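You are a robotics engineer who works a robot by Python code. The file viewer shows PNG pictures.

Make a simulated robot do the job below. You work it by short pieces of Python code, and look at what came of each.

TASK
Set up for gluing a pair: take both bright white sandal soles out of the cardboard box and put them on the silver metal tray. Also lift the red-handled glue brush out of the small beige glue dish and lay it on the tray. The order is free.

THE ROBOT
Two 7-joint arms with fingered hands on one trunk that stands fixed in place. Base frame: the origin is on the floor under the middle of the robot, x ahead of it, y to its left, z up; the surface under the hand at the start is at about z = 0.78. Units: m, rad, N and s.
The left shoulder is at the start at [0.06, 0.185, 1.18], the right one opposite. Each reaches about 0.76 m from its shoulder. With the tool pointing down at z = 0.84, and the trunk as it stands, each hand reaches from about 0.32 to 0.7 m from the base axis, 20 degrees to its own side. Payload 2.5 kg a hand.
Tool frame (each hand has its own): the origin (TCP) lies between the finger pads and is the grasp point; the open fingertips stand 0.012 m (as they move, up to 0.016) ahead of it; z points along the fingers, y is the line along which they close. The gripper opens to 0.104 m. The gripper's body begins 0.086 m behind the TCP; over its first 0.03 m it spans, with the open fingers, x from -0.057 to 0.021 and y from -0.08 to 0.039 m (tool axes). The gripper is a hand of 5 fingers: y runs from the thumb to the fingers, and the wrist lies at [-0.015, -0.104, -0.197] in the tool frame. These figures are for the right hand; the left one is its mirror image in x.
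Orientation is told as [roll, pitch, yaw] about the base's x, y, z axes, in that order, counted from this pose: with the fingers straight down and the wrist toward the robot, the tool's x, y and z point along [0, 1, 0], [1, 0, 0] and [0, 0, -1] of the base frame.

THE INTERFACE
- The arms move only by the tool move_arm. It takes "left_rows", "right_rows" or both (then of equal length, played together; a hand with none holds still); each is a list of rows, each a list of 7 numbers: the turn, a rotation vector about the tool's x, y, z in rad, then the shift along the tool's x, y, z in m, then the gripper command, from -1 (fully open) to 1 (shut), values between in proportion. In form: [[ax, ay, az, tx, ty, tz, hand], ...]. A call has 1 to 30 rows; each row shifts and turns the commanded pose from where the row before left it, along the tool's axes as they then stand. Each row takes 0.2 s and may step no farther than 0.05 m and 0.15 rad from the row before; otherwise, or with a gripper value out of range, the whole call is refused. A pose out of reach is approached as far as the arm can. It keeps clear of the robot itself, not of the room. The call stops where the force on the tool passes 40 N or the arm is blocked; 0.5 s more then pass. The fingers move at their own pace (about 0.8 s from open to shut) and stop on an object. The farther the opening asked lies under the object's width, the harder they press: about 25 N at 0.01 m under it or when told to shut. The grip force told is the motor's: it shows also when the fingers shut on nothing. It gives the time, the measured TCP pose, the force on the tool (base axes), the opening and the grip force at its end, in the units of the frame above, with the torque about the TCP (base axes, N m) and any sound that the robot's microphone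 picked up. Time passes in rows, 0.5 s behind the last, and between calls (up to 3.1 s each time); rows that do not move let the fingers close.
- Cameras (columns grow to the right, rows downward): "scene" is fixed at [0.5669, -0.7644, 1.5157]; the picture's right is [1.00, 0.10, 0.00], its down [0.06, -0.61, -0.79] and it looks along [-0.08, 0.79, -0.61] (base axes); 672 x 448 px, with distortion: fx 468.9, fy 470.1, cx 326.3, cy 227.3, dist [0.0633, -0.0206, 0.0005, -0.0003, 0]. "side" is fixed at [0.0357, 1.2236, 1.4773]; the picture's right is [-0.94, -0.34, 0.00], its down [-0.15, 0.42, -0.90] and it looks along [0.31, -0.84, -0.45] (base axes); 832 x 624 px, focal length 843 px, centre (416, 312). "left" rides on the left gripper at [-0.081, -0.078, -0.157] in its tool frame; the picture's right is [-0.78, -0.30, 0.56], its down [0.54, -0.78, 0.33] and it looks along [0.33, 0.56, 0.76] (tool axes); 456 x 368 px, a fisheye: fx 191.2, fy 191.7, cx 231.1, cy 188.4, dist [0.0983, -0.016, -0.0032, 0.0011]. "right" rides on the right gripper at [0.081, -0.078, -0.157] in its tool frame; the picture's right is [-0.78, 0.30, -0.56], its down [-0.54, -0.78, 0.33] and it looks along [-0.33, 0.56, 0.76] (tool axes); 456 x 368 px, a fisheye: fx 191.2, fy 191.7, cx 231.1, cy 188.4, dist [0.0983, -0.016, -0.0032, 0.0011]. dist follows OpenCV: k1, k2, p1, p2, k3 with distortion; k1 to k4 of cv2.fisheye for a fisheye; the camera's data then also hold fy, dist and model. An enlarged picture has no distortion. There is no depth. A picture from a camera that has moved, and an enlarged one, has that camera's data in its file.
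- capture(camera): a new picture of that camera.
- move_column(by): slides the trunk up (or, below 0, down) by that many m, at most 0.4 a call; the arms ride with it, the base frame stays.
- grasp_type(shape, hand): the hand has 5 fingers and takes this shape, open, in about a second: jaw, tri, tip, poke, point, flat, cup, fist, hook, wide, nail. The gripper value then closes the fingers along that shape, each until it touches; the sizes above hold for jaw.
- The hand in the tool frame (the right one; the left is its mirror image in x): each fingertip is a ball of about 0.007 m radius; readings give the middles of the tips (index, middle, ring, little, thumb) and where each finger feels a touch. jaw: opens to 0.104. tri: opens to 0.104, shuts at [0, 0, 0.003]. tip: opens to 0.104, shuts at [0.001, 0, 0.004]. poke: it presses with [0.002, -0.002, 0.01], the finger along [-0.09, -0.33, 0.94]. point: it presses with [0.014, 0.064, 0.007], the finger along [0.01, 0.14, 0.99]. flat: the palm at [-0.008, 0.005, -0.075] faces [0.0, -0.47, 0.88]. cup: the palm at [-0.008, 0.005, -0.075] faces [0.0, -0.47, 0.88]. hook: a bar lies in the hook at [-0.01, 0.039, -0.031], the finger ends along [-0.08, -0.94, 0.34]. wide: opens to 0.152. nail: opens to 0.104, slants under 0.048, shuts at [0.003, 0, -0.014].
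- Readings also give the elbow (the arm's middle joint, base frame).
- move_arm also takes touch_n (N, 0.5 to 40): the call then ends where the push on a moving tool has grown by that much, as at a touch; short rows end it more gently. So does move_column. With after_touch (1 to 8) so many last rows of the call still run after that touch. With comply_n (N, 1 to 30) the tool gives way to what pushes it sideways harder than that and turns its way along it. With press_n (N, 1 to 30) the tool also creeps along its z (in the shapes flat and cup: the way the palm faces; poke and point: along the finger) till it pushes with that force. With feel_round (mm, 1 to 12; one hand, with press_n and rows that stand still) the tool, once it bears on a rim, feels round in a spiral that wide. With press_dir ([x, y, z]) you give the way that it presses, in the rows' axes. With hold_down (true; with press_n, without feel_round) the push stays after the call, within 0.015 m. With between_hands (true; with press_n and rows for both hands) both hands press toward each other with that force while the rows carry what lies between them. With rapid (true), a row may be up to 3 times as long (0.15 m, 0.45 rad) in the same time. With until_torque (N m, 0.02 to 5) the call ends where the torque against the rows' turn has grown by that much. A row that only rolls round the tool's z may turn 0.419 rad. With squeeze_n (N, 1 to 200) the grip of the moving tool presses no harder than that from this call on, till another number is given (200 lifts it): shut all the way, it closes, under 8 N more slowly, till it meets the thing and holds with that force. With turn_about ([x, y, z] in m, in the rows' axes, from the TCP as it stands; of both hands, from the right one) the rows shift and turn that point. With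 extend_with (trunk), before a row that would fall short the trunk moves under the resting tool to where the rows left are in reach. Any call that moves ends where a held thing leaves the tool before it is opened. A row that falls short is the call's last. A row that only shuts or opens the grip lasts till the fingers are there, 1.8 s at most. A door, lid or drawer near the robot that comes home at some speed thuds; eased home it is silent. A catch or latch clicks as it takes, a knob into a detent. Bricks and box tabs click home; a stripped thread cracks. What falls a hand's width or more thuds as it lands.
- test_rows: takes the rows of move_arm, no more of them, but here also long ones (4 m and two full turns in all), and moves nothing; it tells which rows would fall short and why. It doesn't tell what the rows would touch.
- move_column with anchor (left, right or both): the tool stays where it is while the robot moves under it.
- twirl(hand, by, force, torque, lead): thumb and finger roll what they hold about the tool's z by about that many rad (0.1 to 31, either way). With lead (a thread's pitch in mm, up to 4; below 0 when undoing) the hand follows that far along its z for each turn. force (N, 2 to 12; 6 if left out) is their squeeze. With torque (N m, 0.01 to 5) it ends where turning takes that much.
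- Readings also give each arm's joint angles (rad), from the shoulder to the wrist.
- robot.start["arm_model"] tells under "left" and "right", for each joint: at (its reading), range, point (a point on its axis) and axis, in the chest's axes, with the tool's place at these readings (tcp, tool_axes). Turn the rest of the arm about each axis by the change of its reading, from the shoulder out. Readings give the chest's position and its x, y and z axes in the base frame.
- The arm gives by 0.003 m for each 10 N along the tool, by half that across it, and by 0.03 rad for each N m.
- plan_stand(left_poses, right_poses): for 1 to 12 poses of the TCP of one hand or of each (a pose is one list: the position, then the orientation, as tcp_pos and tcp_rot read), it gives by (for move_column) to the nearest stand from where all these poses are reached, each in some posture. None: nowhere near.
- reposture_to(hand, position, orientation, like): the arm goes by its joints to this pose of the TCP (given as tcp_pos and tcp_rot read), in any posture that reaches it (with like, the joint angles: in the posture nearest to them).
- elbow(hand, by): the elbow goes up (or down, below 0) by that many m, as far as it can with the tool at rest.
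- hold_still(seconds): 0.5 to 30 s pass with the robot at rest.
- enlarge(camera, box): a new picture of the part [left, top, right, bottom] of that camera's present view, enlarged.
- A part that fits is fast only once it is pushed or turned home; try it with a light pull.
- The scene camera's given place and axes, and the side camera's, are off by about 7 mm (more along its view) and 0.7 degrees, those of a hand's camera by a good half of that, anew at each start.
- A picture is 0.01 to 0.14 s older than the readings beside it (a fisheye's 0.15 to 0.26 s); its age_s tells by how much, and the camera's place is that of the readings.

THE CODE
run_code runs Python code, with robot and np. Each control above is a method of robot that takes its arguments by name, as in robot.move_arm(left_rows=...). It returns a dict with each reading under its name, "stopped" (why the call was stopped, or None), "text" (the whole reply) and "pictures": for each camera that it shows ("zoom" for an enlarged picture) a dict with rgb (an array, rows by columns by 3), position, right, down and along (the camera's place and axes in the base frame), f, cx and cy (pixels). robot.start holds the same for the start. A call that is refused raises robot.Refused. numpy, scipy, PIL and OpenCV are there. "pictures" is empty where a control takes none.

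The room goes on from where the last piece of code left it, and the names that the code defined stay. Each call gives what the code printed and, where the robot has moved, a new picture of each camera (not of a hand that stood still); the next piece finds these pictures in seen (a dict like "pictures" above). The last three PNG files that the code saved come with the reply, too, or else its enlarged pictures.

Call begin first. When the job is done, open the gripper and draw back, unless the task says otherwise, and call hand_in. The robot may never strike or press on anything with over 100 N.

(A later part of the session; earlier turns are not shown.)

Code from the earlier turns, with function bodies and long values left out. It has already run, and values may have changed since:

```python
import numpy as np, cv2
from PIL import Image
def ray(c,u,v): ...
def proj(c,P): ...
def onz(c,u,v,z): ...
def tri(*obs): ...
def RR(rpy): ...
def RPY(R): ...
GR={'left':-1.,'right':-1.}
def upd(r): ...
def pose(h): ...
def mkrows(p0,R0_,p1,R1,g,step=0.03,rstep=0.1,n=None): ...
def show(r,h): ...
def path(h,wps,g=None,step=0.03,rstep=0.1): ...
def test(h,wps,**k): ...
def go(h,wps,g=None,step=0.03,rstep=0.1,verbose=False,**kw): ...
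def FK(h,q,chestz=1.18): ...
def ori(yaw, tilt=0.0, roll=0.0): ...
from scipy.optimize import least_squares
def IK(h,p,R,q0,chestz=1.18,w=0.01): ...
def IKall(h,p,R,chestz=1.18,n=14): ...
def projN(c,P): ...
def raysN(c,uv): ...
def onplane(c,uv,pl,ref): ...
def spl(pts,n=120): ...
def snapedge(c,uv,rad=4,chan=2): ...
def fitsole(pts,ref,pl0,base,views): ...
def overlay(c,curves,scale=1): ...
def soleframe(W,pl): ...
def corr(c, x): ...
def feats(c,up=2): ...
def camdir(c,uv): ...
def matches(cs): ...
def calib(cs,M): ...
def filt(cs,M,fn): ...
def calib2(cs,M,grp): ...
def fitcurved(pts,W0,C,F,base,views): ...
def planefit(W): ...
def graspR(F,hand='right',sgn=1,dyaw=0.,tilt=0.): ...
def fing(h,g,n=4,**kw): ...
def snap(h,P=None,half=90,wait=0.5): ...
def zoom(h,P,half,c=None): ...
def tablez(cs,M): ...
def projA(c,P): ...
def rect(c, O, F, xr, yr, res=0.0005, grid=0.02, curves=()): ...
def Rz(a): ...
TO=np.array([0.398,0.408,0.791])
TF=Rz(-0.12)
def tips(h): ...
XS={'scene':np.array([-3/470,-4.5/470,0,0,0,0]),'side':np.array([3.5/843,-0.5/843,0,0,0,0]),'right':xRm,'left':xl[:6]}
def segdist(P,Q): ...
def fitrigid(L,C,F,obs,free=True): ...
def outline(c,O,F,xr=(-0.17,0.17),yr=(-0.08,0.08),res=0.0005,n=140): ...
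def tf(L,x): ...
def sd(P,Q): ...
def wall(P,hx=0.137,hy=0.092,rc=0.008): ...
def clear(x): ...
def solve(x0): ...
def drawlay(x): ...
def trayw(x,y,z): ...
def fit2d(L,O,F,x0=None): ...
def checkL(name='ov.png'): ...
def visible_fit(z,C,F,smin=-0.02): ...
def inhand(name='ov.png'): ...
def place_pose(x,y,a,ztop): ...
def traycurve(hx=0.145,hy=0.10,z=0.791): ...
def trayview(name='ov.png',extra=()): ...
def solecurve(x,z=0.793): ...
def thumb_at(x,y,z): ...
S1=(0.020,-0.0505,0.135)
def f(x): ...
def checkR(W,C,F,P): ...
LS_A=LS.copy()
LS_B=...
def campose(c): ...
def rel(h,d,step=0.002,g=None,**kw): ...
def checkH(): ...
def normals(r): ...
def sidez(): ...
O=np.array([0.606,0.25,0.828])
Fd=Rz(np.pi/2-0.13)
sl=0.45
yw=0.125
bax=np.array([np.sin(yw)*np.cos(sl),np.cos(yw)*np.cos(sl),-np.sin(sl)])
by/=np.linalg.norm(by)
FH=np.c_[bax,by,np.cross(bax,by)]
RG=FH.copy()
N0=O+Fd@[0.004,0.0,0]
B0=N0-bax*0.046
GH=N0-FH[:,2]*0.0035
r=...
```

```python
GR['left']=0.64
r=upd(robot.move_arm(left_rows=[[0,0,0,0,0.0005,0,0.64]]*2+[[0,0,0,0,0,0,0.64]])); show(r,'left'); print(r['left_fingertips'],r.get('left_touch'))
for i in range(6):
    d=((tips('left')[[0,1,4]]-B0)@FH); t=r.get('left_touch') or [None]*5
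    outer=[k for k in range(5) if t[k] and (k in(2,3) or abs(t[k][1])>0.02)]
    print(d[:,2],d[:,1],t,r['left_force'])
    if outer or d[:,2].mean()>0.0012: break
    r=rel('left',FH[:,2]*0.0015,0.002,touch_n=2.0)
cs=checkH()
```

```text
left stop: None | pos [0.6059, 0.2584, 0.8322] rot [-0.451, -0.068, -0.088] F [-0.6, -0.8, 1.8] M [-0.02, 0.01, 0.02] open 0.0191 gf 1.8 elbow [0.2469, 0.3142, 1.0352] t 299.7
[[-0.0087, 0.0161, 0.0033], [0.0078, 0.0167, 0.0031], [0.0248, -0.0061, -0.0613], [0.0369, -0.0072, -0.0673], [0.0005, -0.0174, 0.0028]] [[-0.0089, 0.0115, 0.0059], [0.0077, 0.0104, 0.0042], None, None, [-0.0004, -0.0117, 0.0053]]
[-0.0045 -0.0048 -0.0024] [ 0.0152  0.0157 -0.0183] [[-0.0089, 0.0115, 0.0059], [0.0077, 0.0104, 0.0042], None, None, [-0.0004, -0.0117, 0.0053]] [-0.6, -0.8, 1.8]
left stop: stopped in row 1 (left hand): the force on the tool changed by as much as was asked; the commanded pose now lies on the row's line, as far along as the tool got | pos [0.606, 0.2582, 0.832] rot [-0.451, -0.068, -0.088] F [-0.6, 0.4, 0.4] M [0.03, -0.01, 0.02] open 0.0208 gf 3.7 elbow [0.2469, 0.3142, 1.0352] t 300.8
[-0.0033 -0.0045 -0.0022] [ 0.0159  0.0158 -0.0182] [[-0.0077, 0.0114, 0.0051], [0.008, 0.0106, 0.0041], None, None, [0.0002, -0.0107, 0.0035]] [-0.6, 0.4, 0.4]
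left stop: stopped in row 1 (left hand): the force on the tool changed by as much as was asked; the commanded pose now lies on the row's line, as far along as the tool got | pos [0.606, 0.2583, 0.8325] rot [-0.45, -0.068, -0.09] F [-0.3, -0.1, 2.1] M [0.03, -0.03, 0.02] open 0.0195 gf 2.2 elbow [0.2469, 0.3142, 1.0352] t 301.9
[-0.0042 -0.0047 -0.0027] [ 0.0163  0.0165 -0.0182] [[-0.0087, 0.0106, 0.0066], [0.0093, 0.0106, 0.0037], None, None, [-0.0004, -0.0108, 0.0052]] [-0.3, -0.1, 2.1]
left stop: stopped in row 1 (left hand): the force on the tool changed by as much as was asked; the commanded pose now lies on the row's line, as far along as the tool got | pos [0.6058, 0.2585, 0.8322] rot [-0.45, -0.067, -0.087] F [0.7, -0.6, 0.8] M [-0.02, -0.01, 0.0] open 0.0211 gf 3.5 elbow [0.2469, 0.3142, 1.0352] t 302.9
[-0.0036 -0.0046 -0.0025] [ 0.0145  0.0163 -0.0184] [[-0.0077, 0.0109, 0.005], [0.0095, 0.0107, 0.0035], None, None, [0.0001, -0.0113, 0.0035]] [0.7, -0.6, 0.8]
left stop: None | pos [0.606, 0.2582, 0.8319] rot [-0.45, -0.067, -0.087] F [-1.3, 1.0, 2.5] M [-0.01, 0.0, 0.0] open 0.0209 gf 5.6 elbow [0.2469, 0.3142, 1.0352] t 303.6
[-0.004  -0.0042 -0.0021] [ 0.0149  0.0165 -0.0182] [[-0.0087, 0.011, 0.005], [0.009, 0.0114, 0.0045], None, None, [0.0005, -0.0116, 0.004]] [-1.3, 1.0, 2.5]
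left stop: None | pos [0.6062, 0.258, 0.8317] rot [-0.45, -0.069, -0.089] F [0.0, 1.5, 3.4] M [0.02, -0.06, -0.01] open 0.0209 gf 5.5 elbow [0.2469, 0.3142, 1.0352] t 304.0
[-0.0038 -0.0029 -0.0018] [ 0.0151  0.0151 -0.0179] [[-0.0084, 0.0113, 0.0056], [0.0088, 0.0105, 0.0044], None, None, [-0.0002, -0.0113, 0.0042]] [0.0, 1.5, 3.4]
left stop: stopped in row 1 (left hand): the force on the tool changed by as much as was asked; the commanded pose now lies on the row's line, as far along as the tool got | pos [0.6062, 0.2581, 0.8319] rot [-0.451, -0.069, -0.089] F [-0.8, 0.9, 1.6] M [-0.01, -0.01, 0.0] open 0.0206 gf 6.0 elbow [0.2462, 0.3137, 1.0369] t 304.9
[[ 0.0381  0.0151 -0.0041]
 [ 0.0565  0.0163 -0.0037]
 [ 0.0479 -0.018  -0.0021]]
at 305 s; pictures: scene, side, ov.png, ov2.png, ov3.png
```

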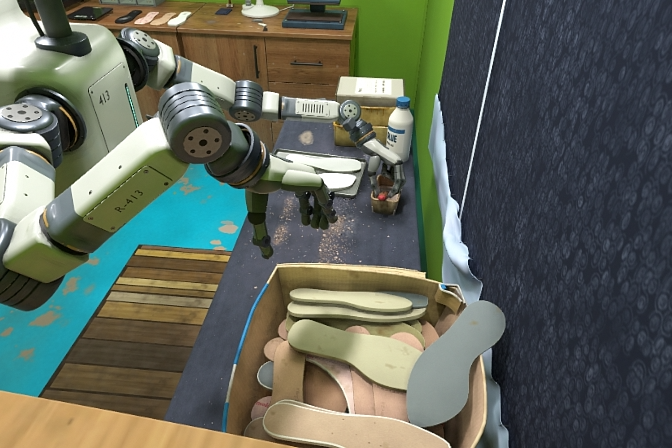

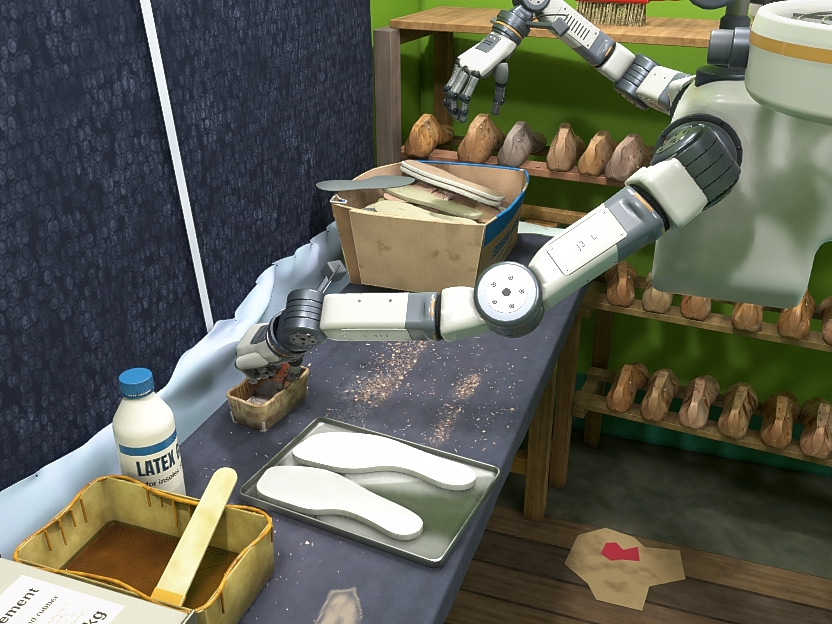

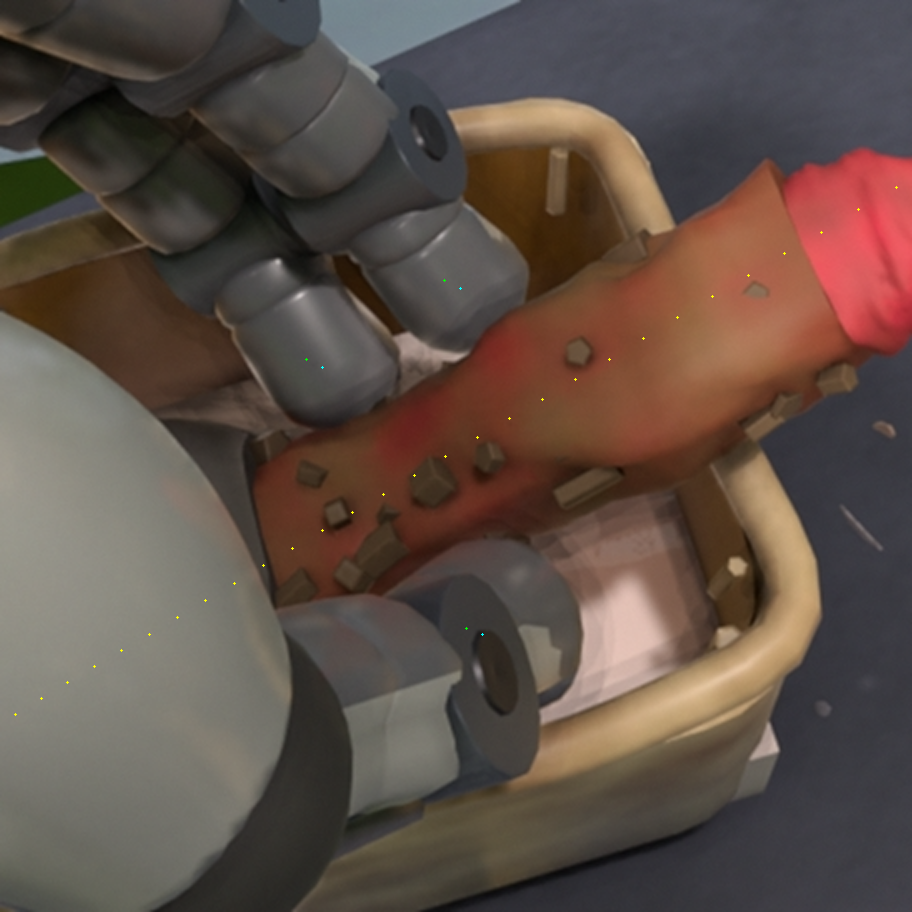

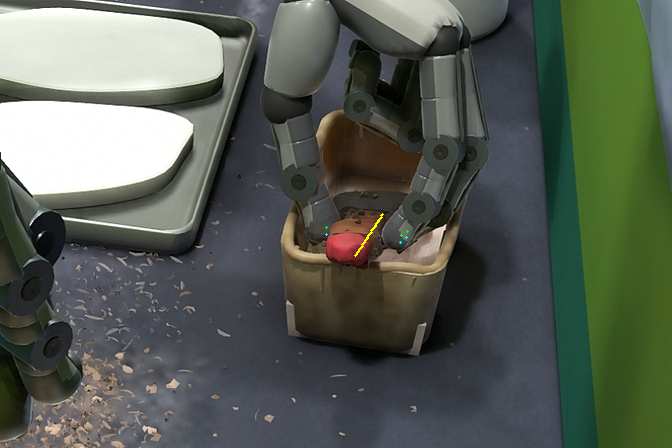

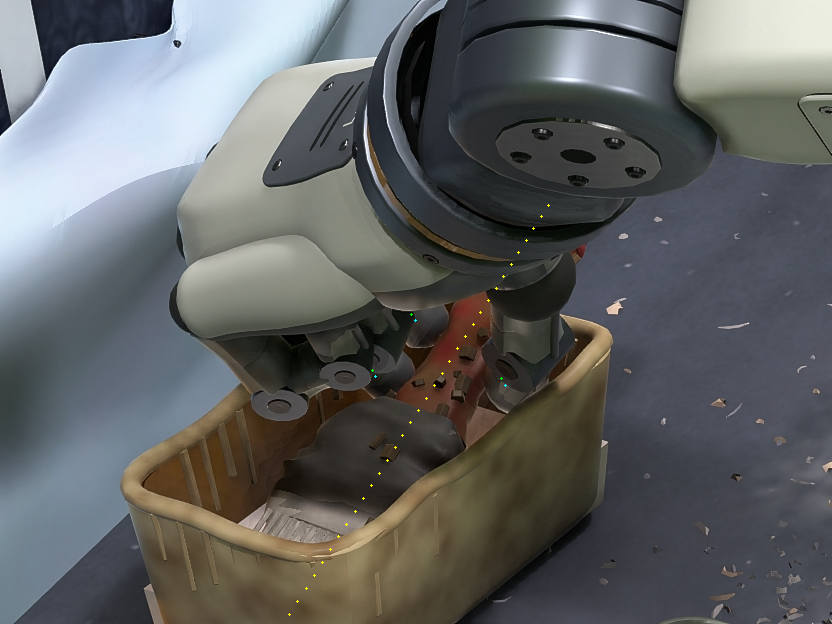

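```python
r=upd(robot.move_arm(left_rows=[[0,0,0,0,0,0,0.52]]*3)); GR['left']=0.52; print(r['left_opening'],r['left_fingertips'],r.get('left_touch'),r['left_force'])
r=rel('left',-FH[:,0]*0.005+FH[:,1]*0.0005,0.0017)
for i in range(6):
    d=((tips('left')[[0,1,4]]-B0)@FH); t=r.get('left_touch') or [None]*5
    print(d[:,0],d[:,2],d[:,1],t,r['left_force'])
    if r['stopped'] or d[:,2].mean()>0.0008: break
    r=rel('left',FH[:,2]*0.0015,0.002,touch_n=3.0)
cs=checkH()
```

```text
0.0231 [[-0.0084, 0.0182, 0.0037], [0.0085, 0.017, 0.0036], [0.0252, -0.0043, -0.0649], [0.0373, -0.0053, -0.0704], [0.0005, -0.0174, 0.0036]] [None, [0.0098, 0.0386, -0.0013], None, None, [0.0012, -0.0239, 0.0003]] [-1.0, 0.3, 2.4]
left stop: None | pos [0.6061, 0.2538, 0.8326] rot [-0.45, -0.07, -0.089] F [-0.6, 1.2, 1.1] M [0.02, -0.02, 0.03] open 0.0259 gf 0.1 elbow [0.2449, 0.3136, 1.0339] t 307.8
[0.035  0.0529 0.0428] [-0.0026 -0.0015 -0.0012] [ 0.0163  0.02   -0.0197] [None, [0.0115, 0.0372, 0.0013], None, None, [0.0017, -0.0303, -0.0002]] [-0.6, 1.2, 1.1]
left stop: None | pos [0.6066, 0.2533, 0.8323] rot [-0.448, -0.073, -0.089] F [-1.2, 1.2, 3.7] M [-0.01, -0.12, 0.01] open 0.0263 gf 0.0 elbow [0.248, 0.3158, 1.0338] t 308.5
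[0.0347 0.0525 0.0433] [-0.0022 -0.0033 -0.0013] [ 0.0168  0.021  -0.0191] [None, [0.0118, 0.0368, 0.0002], None, None, None] [-1.2, 1.2, 3.7]
left stop: None | pos [0.6066, 0.252, 0.8321] rot [-0.448, -0.075, -0.087] F [-1.4, 0.8, 4.5] M [0.05, -0.17, 0.06] open 0.0253 gf 0.1 elbow [0.248, 0.3158, 1.0338] t 309.0
[0.0337 0.0505 0.0422] [-0.0015 -0.0013 -0.0005] [ 0.017   0.0192 -0.019 ] [None, [0.0115, 0.0359, 0.0], None, None, None] [-1.4, 0.8, 4.5]
left stop: None | pos [0.6068, 0.2519, 0.8319] rot [-0.449, -0.078, -0.088] F [0.0, 1.1, 5.5] M [0.03, -0.18, 0.05] open 0.0249 gf 0.0 elbow [0.246, 0.3152, 1.0352] t 309.3
[0.0337 0.0505 0.0423] [-0.0013 -0.0011 -0.0003] [ 0.0172  0.0194 -0.0188] [None, [0.0116, 0.0363, 0.0004], None, None, [0.0006, -0.0259, -0.001]] [0.0, 1.1, 5.5]
left stop: None | pos [0.6067, 0.2526, 0.8316] rot [-0.449, -0.08, -0.088] F [-1.9, 2.7, 6.1] M [0.04, -0.18, 0.08] open 0.0249 gf 0.1 elbow [0.2485, 0.3152, 1.0319] t 309.8
[0.0344 0.0518 0.043 ] [-0.0014 -0.0022 -0.0003] [ 0.017   0.0177 -0.0189] [None, [0.0116, 0.0361, 0.0002], None, None, [0.0007, -0.0245, -0.0008]] [-1.9, 2.7, 6.1]
left stop: None | pos [0.6071, 0.2523, 0.8314] rot [-0.448, -0.079, -0.085] F [-2.2, 2.5, 7.2] M [0.0, -0.19, 0.09] open 0.0225 gf 0.0 elbow [0.2485, 0.3152, 1.0319] t 310.5
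[0.0343 0.0517 0.0422] [-0.0011 -0.0019  0.0019] [ 0.0175  0.0181 -0.0176] [None, [0.0107, 0.0359, -0.001], None, None, [0.0015, -0.0249, -0.0007]] [-2.2, 2.5, 7.2]
left stop: None | pos [0.6079, 0.2504, 0.8319] rot [-0.449, -0.083, -0.084] F [-2.2, 3.0, 8.4] M [0.07, -0.24, 0.1] open 0.0225 gf 0.0 elbow [0.244, 0.3143, 1.0335] t 311.2
[[ 0.0318  0.0196 -0.001 ]
 [ 0.0499  0.0203 -0.0004]
 [ 0.0406 -0.0165 -0.0002]]
at 312 s; pictures: scene, left, side, ov.png, ov2.png, ov3.png
```

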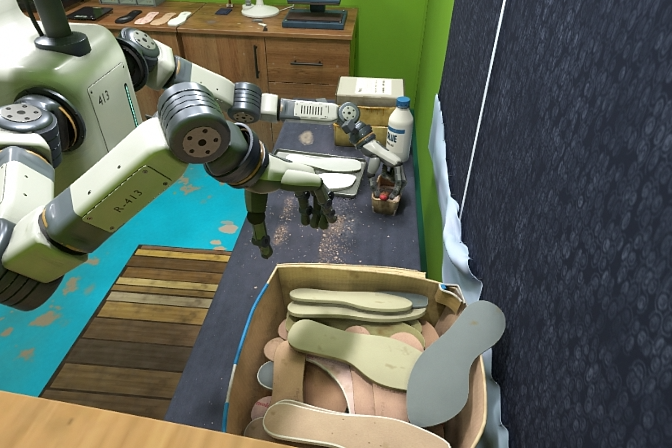

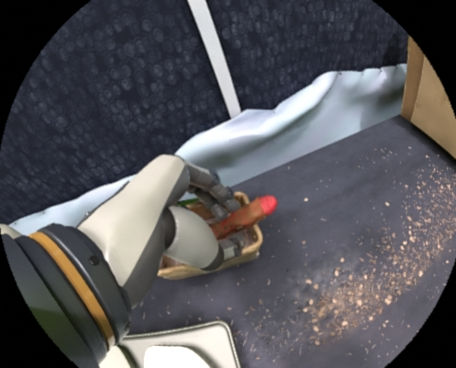

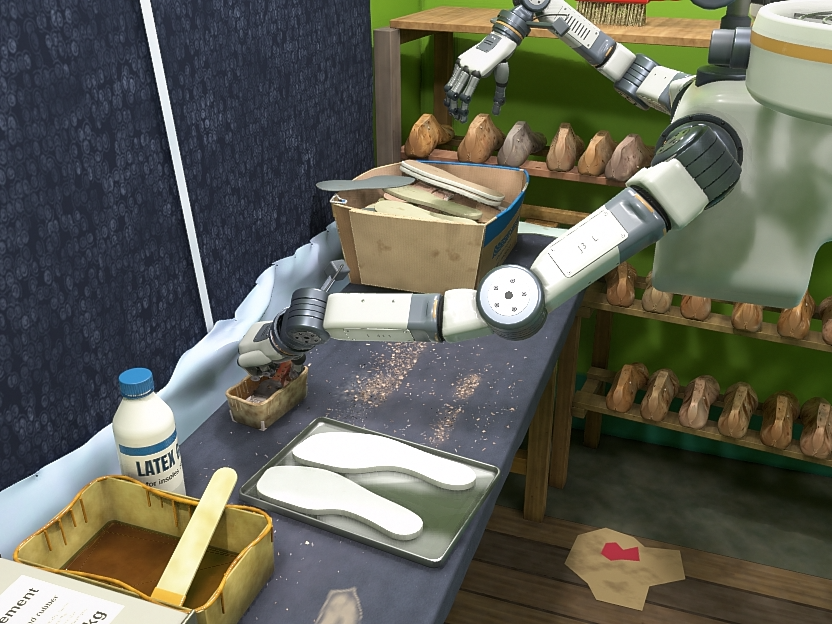

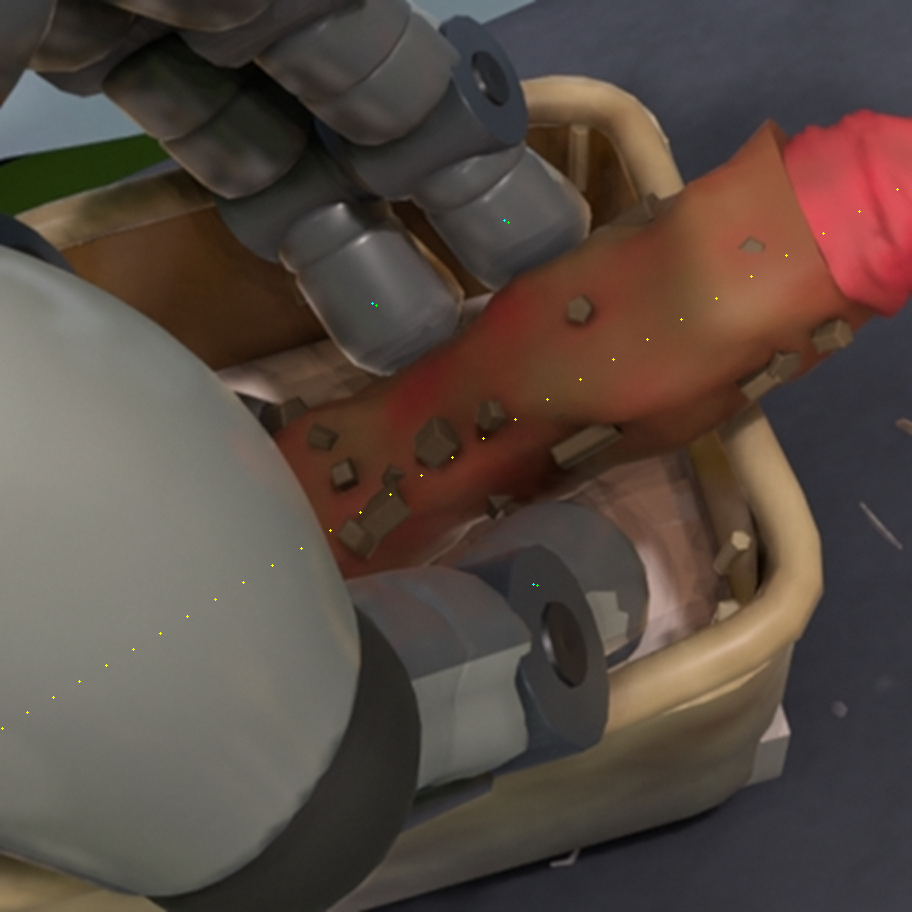

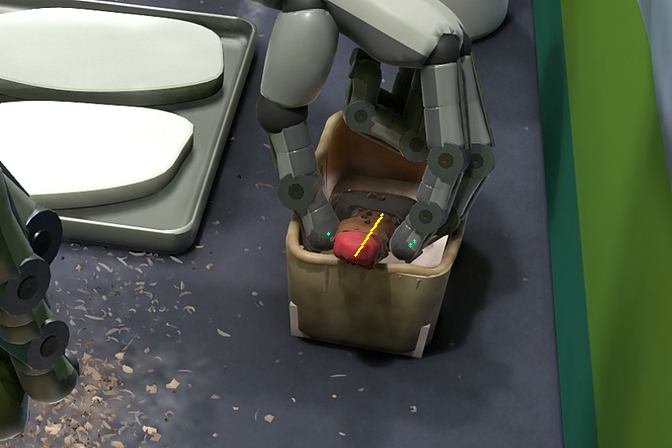

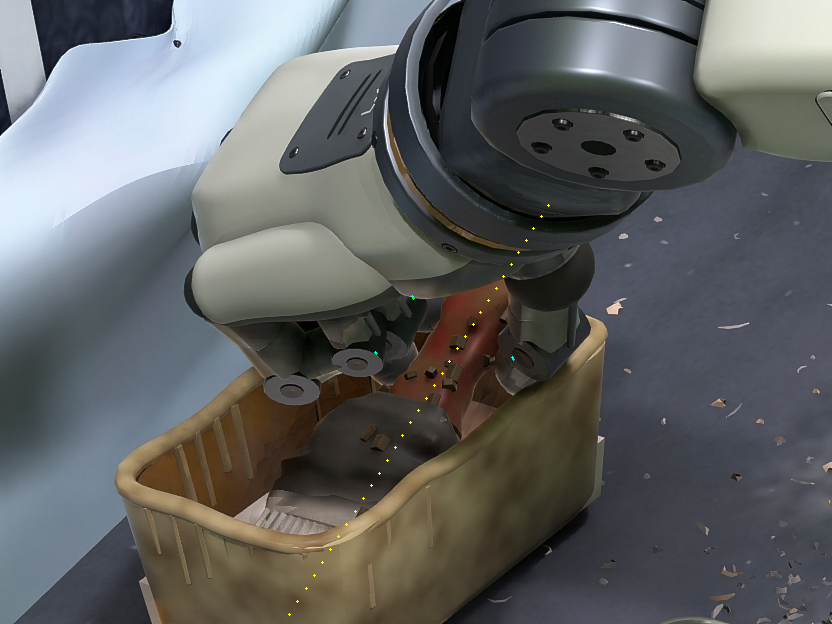

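```python
r=fing('left',1.0,4,squeeze_n=9); show(r,'left'); normals(r); print(r.get('left_touch'))
r=upd(robot.hold_still(seconds=1.0)); print(r['left_opening'],r['left_gripper_force'],r.get('left_mean force')); normals(r)
cs=checkH()
```

```text
left stop: None | pos [0.6064, 0.249, 0.8284] rot [-0.45, -0.077, -0.088] F [-1.6, 2.3, 6.2] M [0.05, -0.12, 0.1] open 0.021 gf 8.9 elbow [0.2458, 0.3141, 1.0286] t 313.0
0 [-0.0093, 0.0159, 0.0036] [ 0.2 -4.5  0.6]
1 [0.0088, 0.015, 0.003] [ 0.2 -4.9 -1.4]
4 [-0.0014, -0.0173, 0.0021] [0.8 4.8 0.4]
[[-0.0091, 0.0114, 0.0042], [0.009, 0.0101, 0.0016], None, None, [-0.0006, -0.0125, 0.0025]]
0.0208 9.0 [-1.64, 1.45, 6.37]
0 [-0.0093, 0.0159, 0.0036] [ 0.2 -5.3  0.6]
1 [0.0088, 0.015, 0.003] [-0.1 -5.   0.7]
4 [-0.0014, -0.0173, 0.0021] [ 0.9  5.2 -0.1]
[[ 0.0319  0.0167  0.0031]
 [ 0.05    0.0156  0.0026]
 [ 0.0397 -0.0166  0.0045]]
at 315 s; pictures: scene, left, side, ov.png, ov2.png, ov3.png
```

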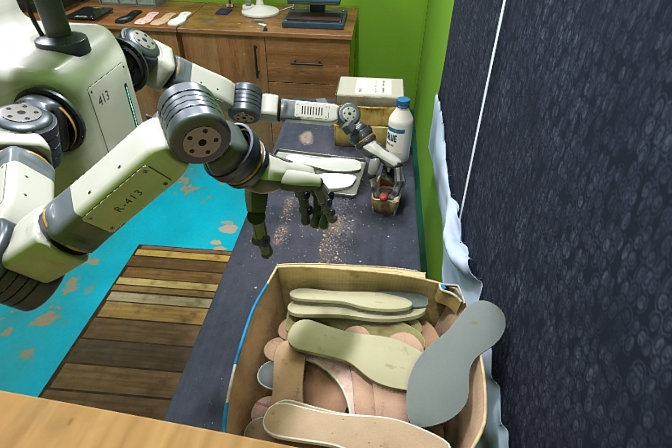

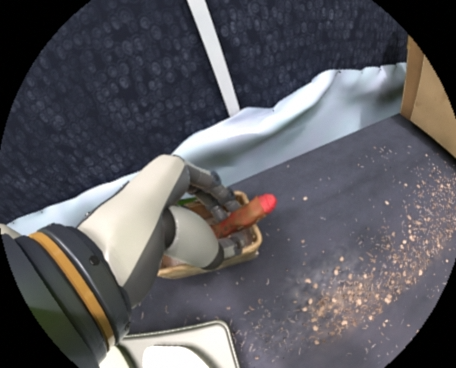

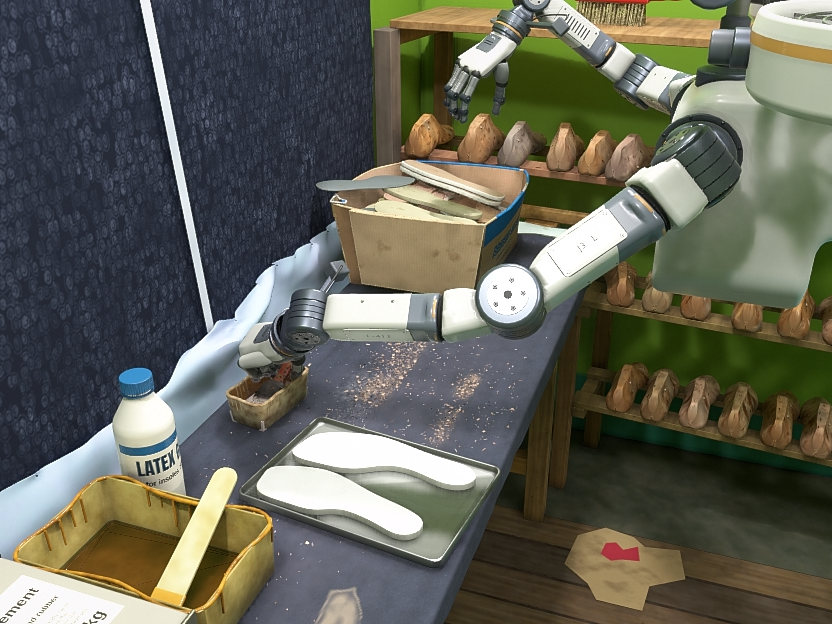

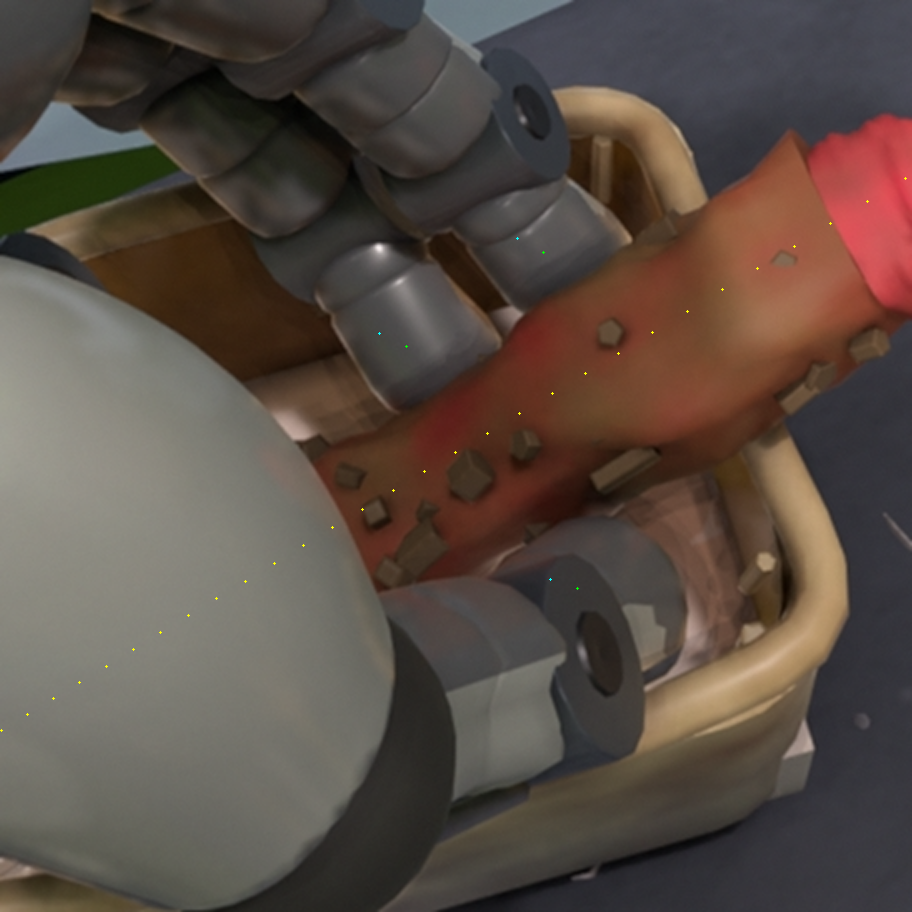

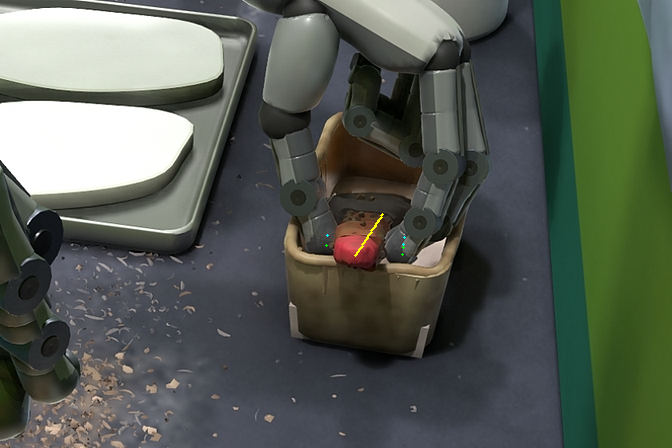

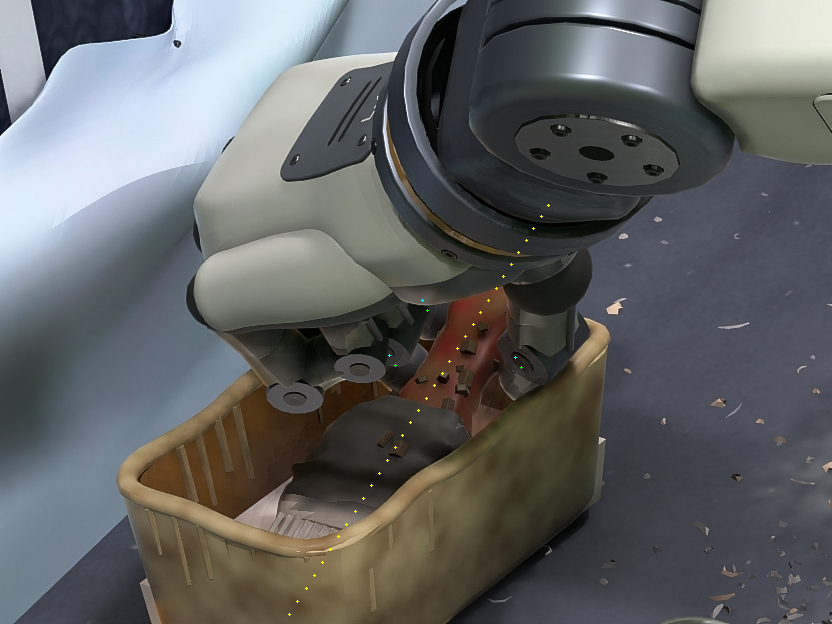

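```python
r=rel('left',[0,0.001,0.009],0.0015); normals(r); print(r['left_force'])
za=sidez()
if not r['stopped']: r=rel('left',[0,0.0,0.016],0.003); normals(r)
zb=sidez()
r=upd(robot.hold_still(seconds=2.5)); print(r.get('left_mean force'),r['left_opening'],r['left_gripper_force'],r['left_moment']); normals(r)
zc=sidez()
```

```text
left stop: None | pos [0.6068, 0.2492, 0.8338] rot [-0.452, -0.066, -0.089] F [-0.2, -0.2, -0.6] M [0.01, -0.02, 0.04] open 0.0207 gf 6.2 elbow [0.2435, 0.3147, 1.0343] t 316.2
0 [-0.0089, 0.0167, 0.004] [-0.4 -5.2  0.2]
1 [0.0077, 0.0159, 0.0038] [ 1.2 -4.3  0. ]
4 [0.0007, -0.0173, 0.0016] [-0.6  6.4  0.4]
[-0.2, -0.2, -0.6]
left stop: None | pos [0.6066, 0.2496, 0.8481] rot [-0.449, -0.068, -0.091] F [0.1, 0.2, -0.2] M [-0.03, 0.01, -0.02] open 0.0207 gf 6.2 elbow [0.2419, 0.3198, 1.037] t 317.7
0 [-0.0089, 0.0167, 0.004] [-0.4 -4.6 -0.6]
1 [0.0077, 0.0159, 0.0038] [-0.1 -4.8  0.9]
4 [0.0005, -0.0169, 0.0021] [-1.   5.7 -0.6]
[0.05, -0.04, -0.33] 0.0194 6.4 [0.01, -0.01, 0.01]
0 [-0.0089, 0.0167, 0.004] [-0.1 -4.9  0.3]
1 [0.0077, 0.0159, 0.0038] [ 0.  -5.   0.9]
4 [-0.001, -0.0171, 0.003] [ 0.8  5.9 -1.5]
at 320 s; pictures: scene, left, side, 576_zoom.png, 578_zoom.png, 580_zoom.png
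```

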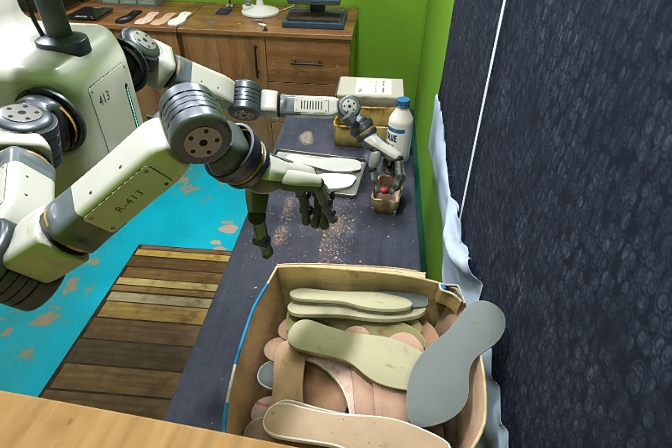

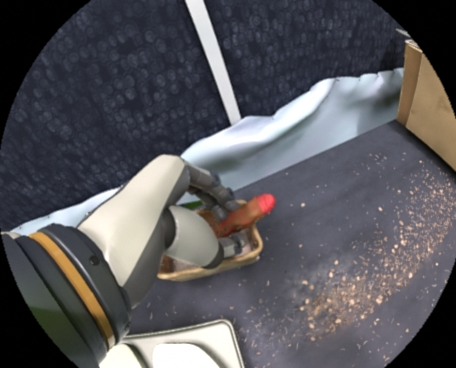

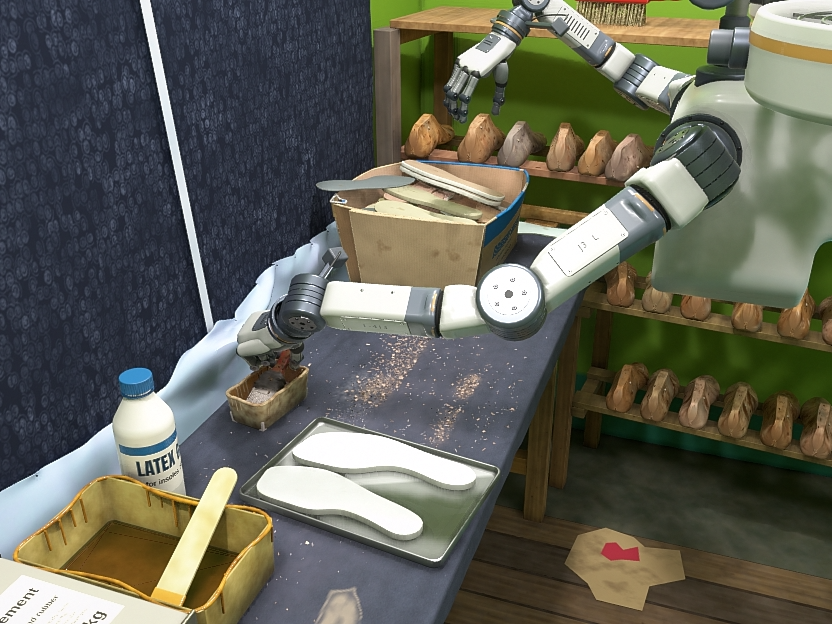

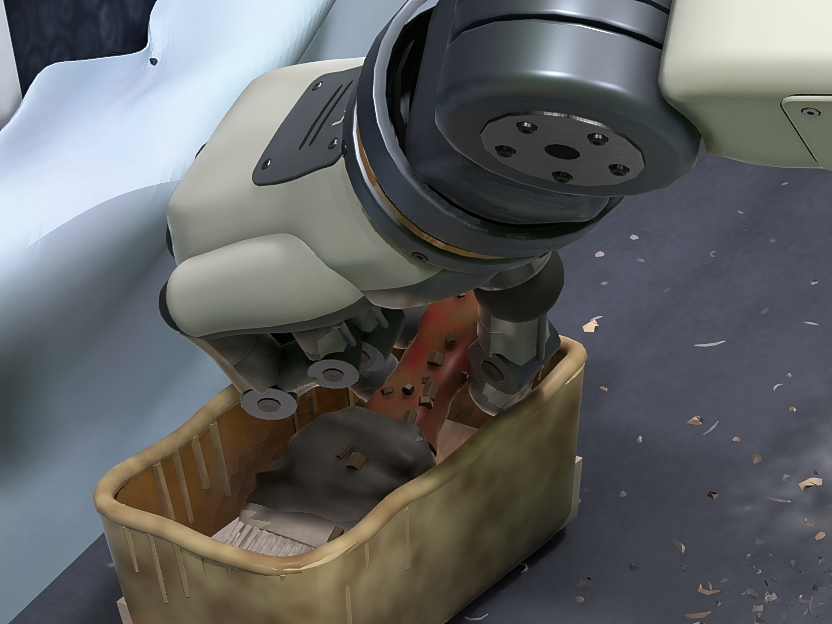

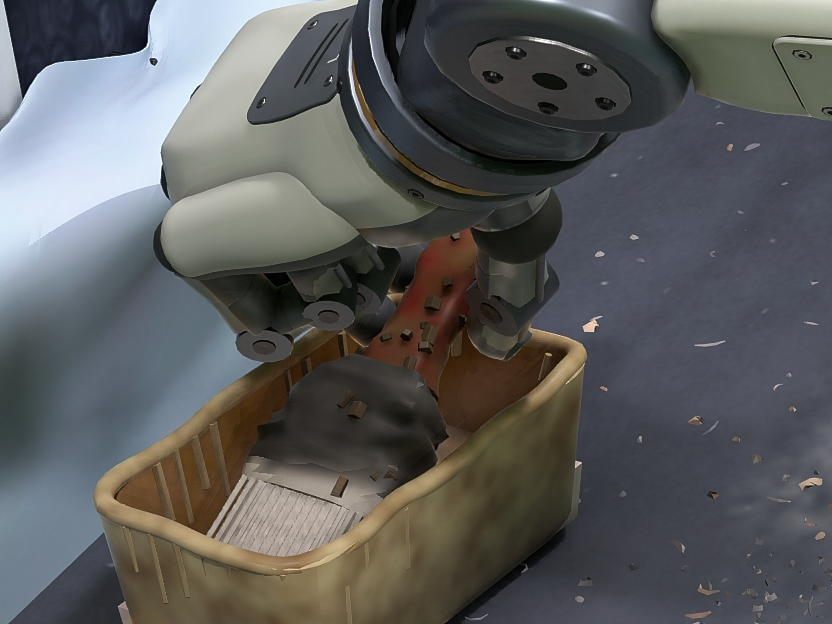

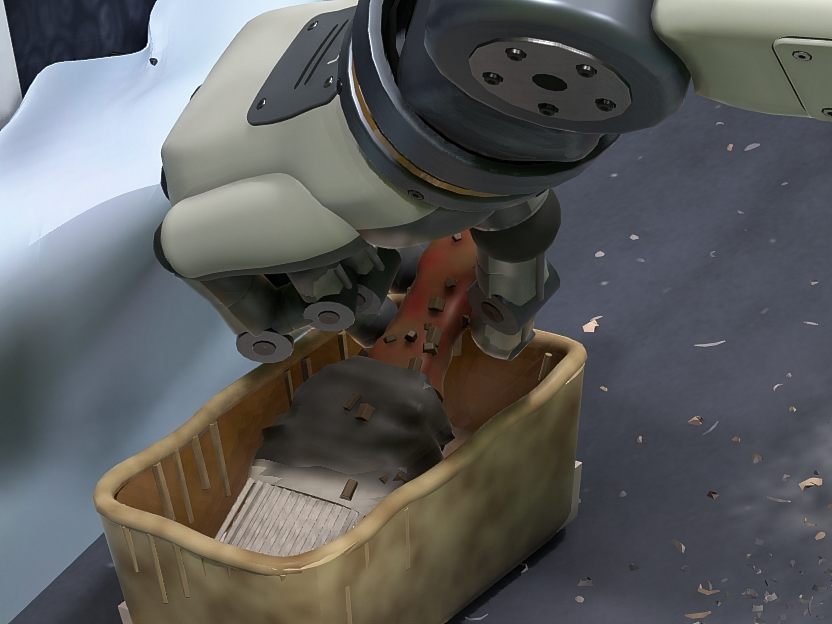

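```python
Rb=ori(1.43,0.0,-0.06); pb=trayw(-0.034,-0.010,0.828)
wp=[([0.606,0.25,0.868],ori(-0.1,-0.36,-0.06)),([0.60,0.25,0.885],ori(-0.1,-0.12,-0.06)),([0.50,0.28,0.875],ori(0.6,-0.03,-0.06)),(pb+[0,0,0.03],Rb),(pb,Rb)]
t=test('left',wp+[(pb-[0,0,0.035],Rb)]); print(t)
if 'every row' in t:
    r=go('left',wp,step=0.02,rstep=0.1,squeeze_n=9); normals(r); print(r['left_joint angles'])
    c=snap('left'); z=corr(zoom('left',TO+[-0.04,0,0.02],110,c),XS['left'])
    zd=zoom('side',pb+[-0.02,0,-0.01],80); zs=zoom('scene',pb,56)
    Image.fromarray(z['rgb']).resize((912,912)).save('ov.png'); Image.fromarray(zd['rgb']).save('ov2.png'); Image.fromarray(zs['rgb']).save('ov3.png')
```

```text
every row is in reach
left fingertips at the last pose, as now bent (base frame): [[0.374, 0.418, 0.791], [0.357, 0.421, 0.791], [0.337, 0.397, 0.86], [0.325, 0.399, 0.865], [0.361, 0.386, 0.79]]
left stop: None | pos [0.3615, 0.4019, 0.8295] rot [0.0, -0.058, 1.432] F [-0.1, 0.1, 0.1] M [0.01, 0.04, 0.01] open 0.0198 gf 6.5 elbow [0.0922, 0.3966, 1.0203] t 325.6
0 [-0.0089, 0.0167, 0.004] [ 1.  -5.1  0.2]
1 [0.0077, 0.0159, 0.0038] [ 0.2 -4.9  0.5]
4 [-0.0003, -0.017, 0.0022] [ 0.   5.1 -0.4]
[0.093, 0.934, -0.326, 1.939, 0.229, -1.836, 1.805]
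at 326 s; pictures: scene, left, side, ov.png, ov2.png, ov3.png
```

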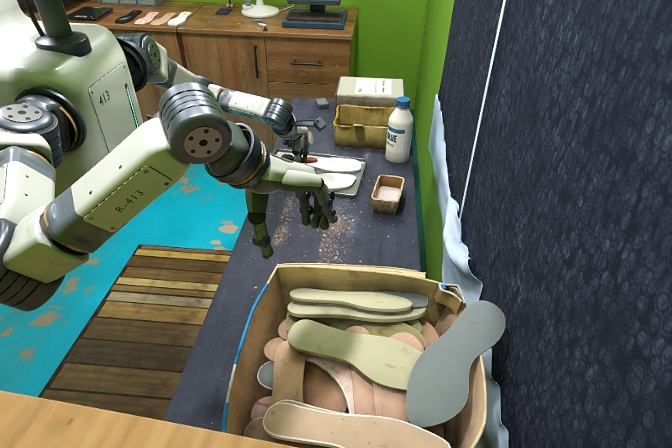

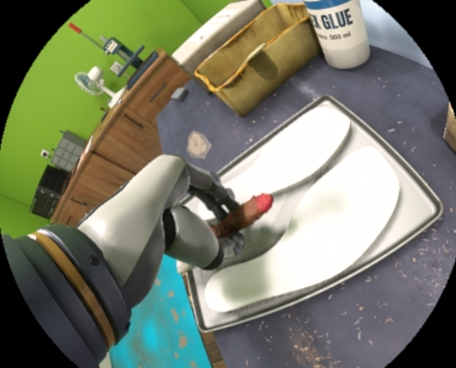

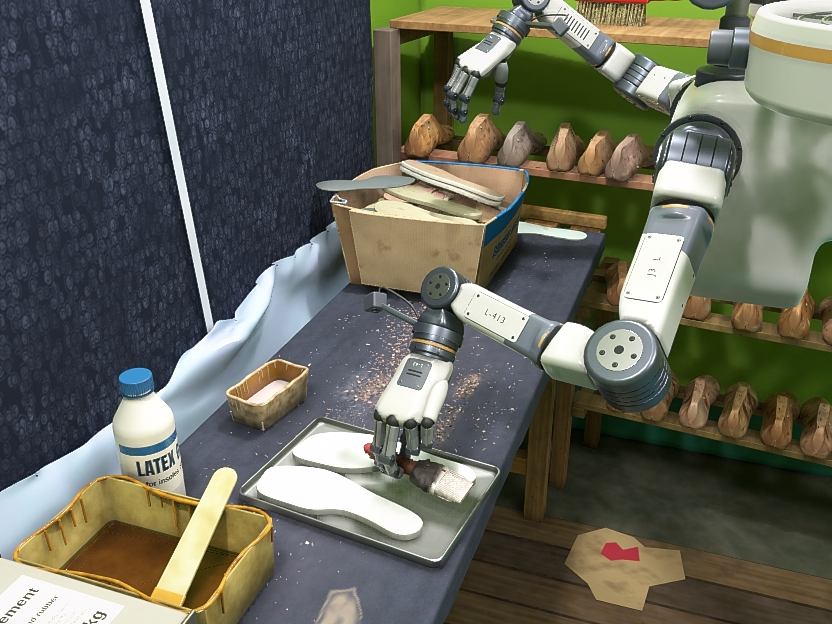

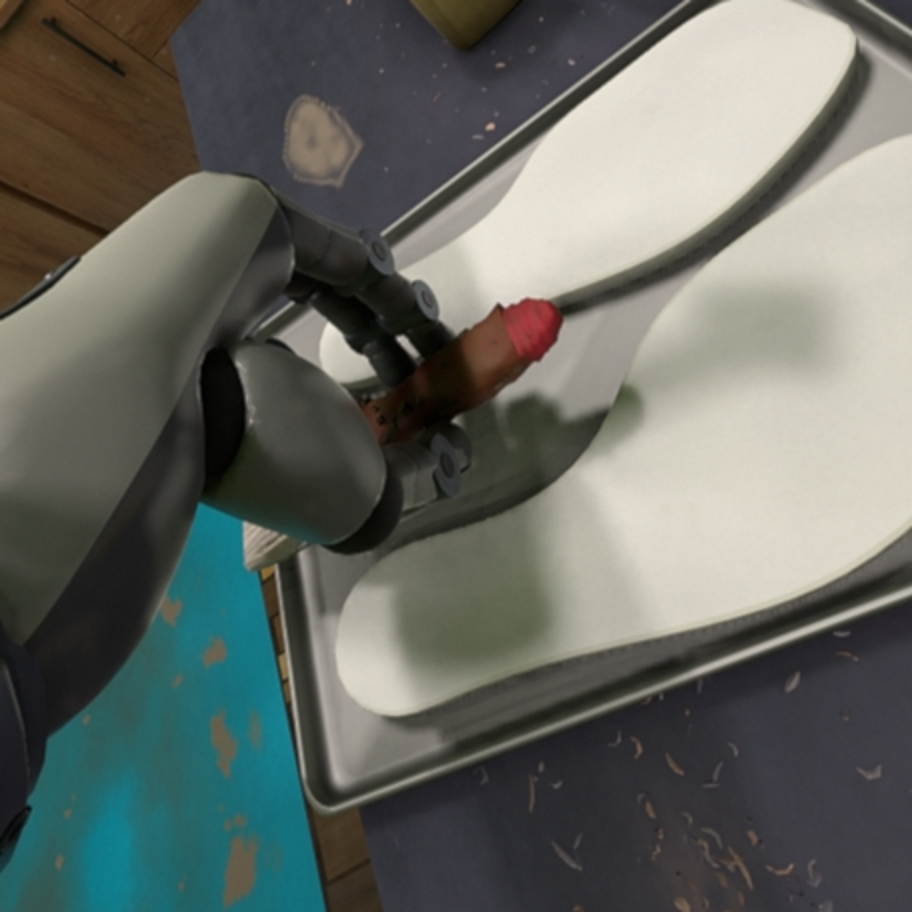

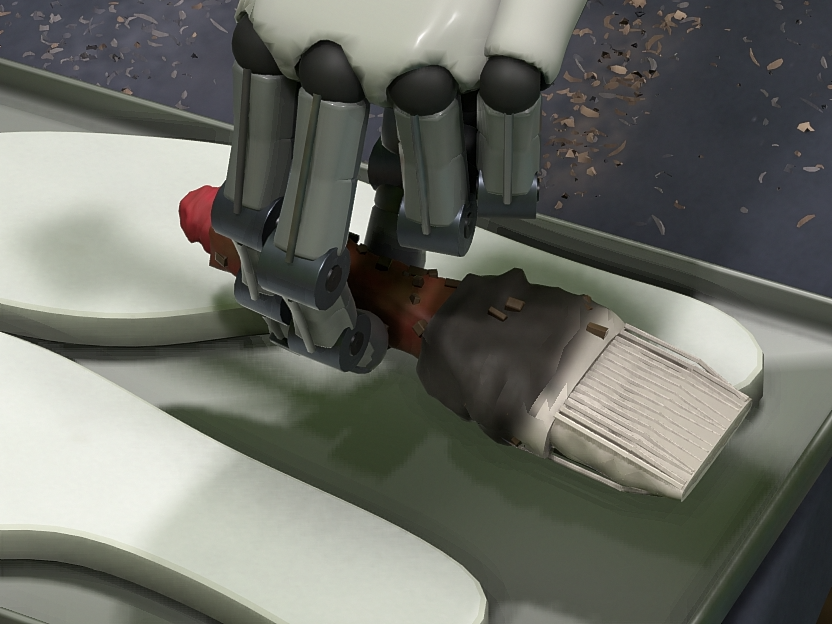

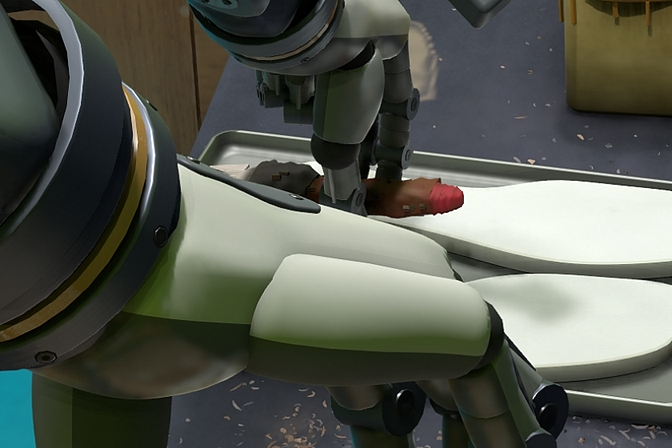

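```python
WAt=np.array([trayw(a,b,0.7935) for a,b in tf(LS_A,np.array(S1))])
pa=np.array([(763,352),(745,320),(700,296),(600,258),(500,226),(150,137),(50,132),(100,318),(30,310)],float)
WBt=np.array([trayw(a,b,0.7935) for a,b in tf(LS_B,np.array([0.030,0.0495,-0.005]))])
pbb=np.array([(485,600),(460,560),(400,520),(300,474),(200,424),(100,378),(20,340),(100,540),(200,580)],float)
def f(x):
    cc=corr(zd,np.r_[x,0,0,0,0]); return np.r_[segdist(pa,np.c_[projA(cc,WAt)]),segdist(pbb,np.c_[projA(cc,WBt)])]
s=least_squares(f,XS['side'][:2],x_scale=0.001,loss='soft_l1'); print(s.x,s.fun.round(1))
dd=corr(zd,np.r_[s.x,0,0,0,0])
for nm,o in {'bristle -y corner':[(z,124,285),(dd,750,401)],'tip':[(z,281,158),(dd,179,207)],'chip3':[(z,204,204),(dd,396,268)]}.items():
    p,e=tri(*o); print(nm,(p-TO)@TF+[0,0,TO[2]],e)
for zz in (0.805,0.81,0.815,0.82): print('+y corner if z',zz,(onz(dd,682,499,zz)-TO)@TF)
print((tips('left')-TO)@TF+[0,0,TO[2]])
Image.fromarray(overlay(dd,[(WAt,(255,0,0)),(WBt,(255,0,0)),(tips('left'),(0,255,0))])).save('ov.png')
```

```text
[ 0.0028 -0.0035] [ -1.2   3.3   2.4   8.2   4.8  -6.1  -6.6   6.3   7.3  -1.9   0.2   2.7
   1.5  -0.2 -10.6 -10.2  -0.2  -1.3]
bristle -y corner [-0.133  -0.0248  0.8147] [0.0004 0.0004]
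tip [ 0.0178 -0.0131  0.8299] [0.0012 0.0012]
chip3 [-0.0408 -0.0131  0.8304] [0.0015 0.0015]
+y corner if z 0.805 [-0.1286  0.0054  0.014 ]
+y corner if z 0.81 [-0.131   0.0111  0.019 ]
+y corner if z 0.815 [-0.1335  0.0167  0.024 ]
+y corner if z 0.82 [-0.1359  0.0224  0.029 ]
[[-0.0263  0.0062  0.8268]
 [-0.0429  0.0057  0.8269]
 [-0.0608 -0.0195  0.8957]
 [-0.072  -0.0193  0.9007]
 [-0.0355 -0.0274  0.8266]]
at 326 s; pictures: ov.png
```

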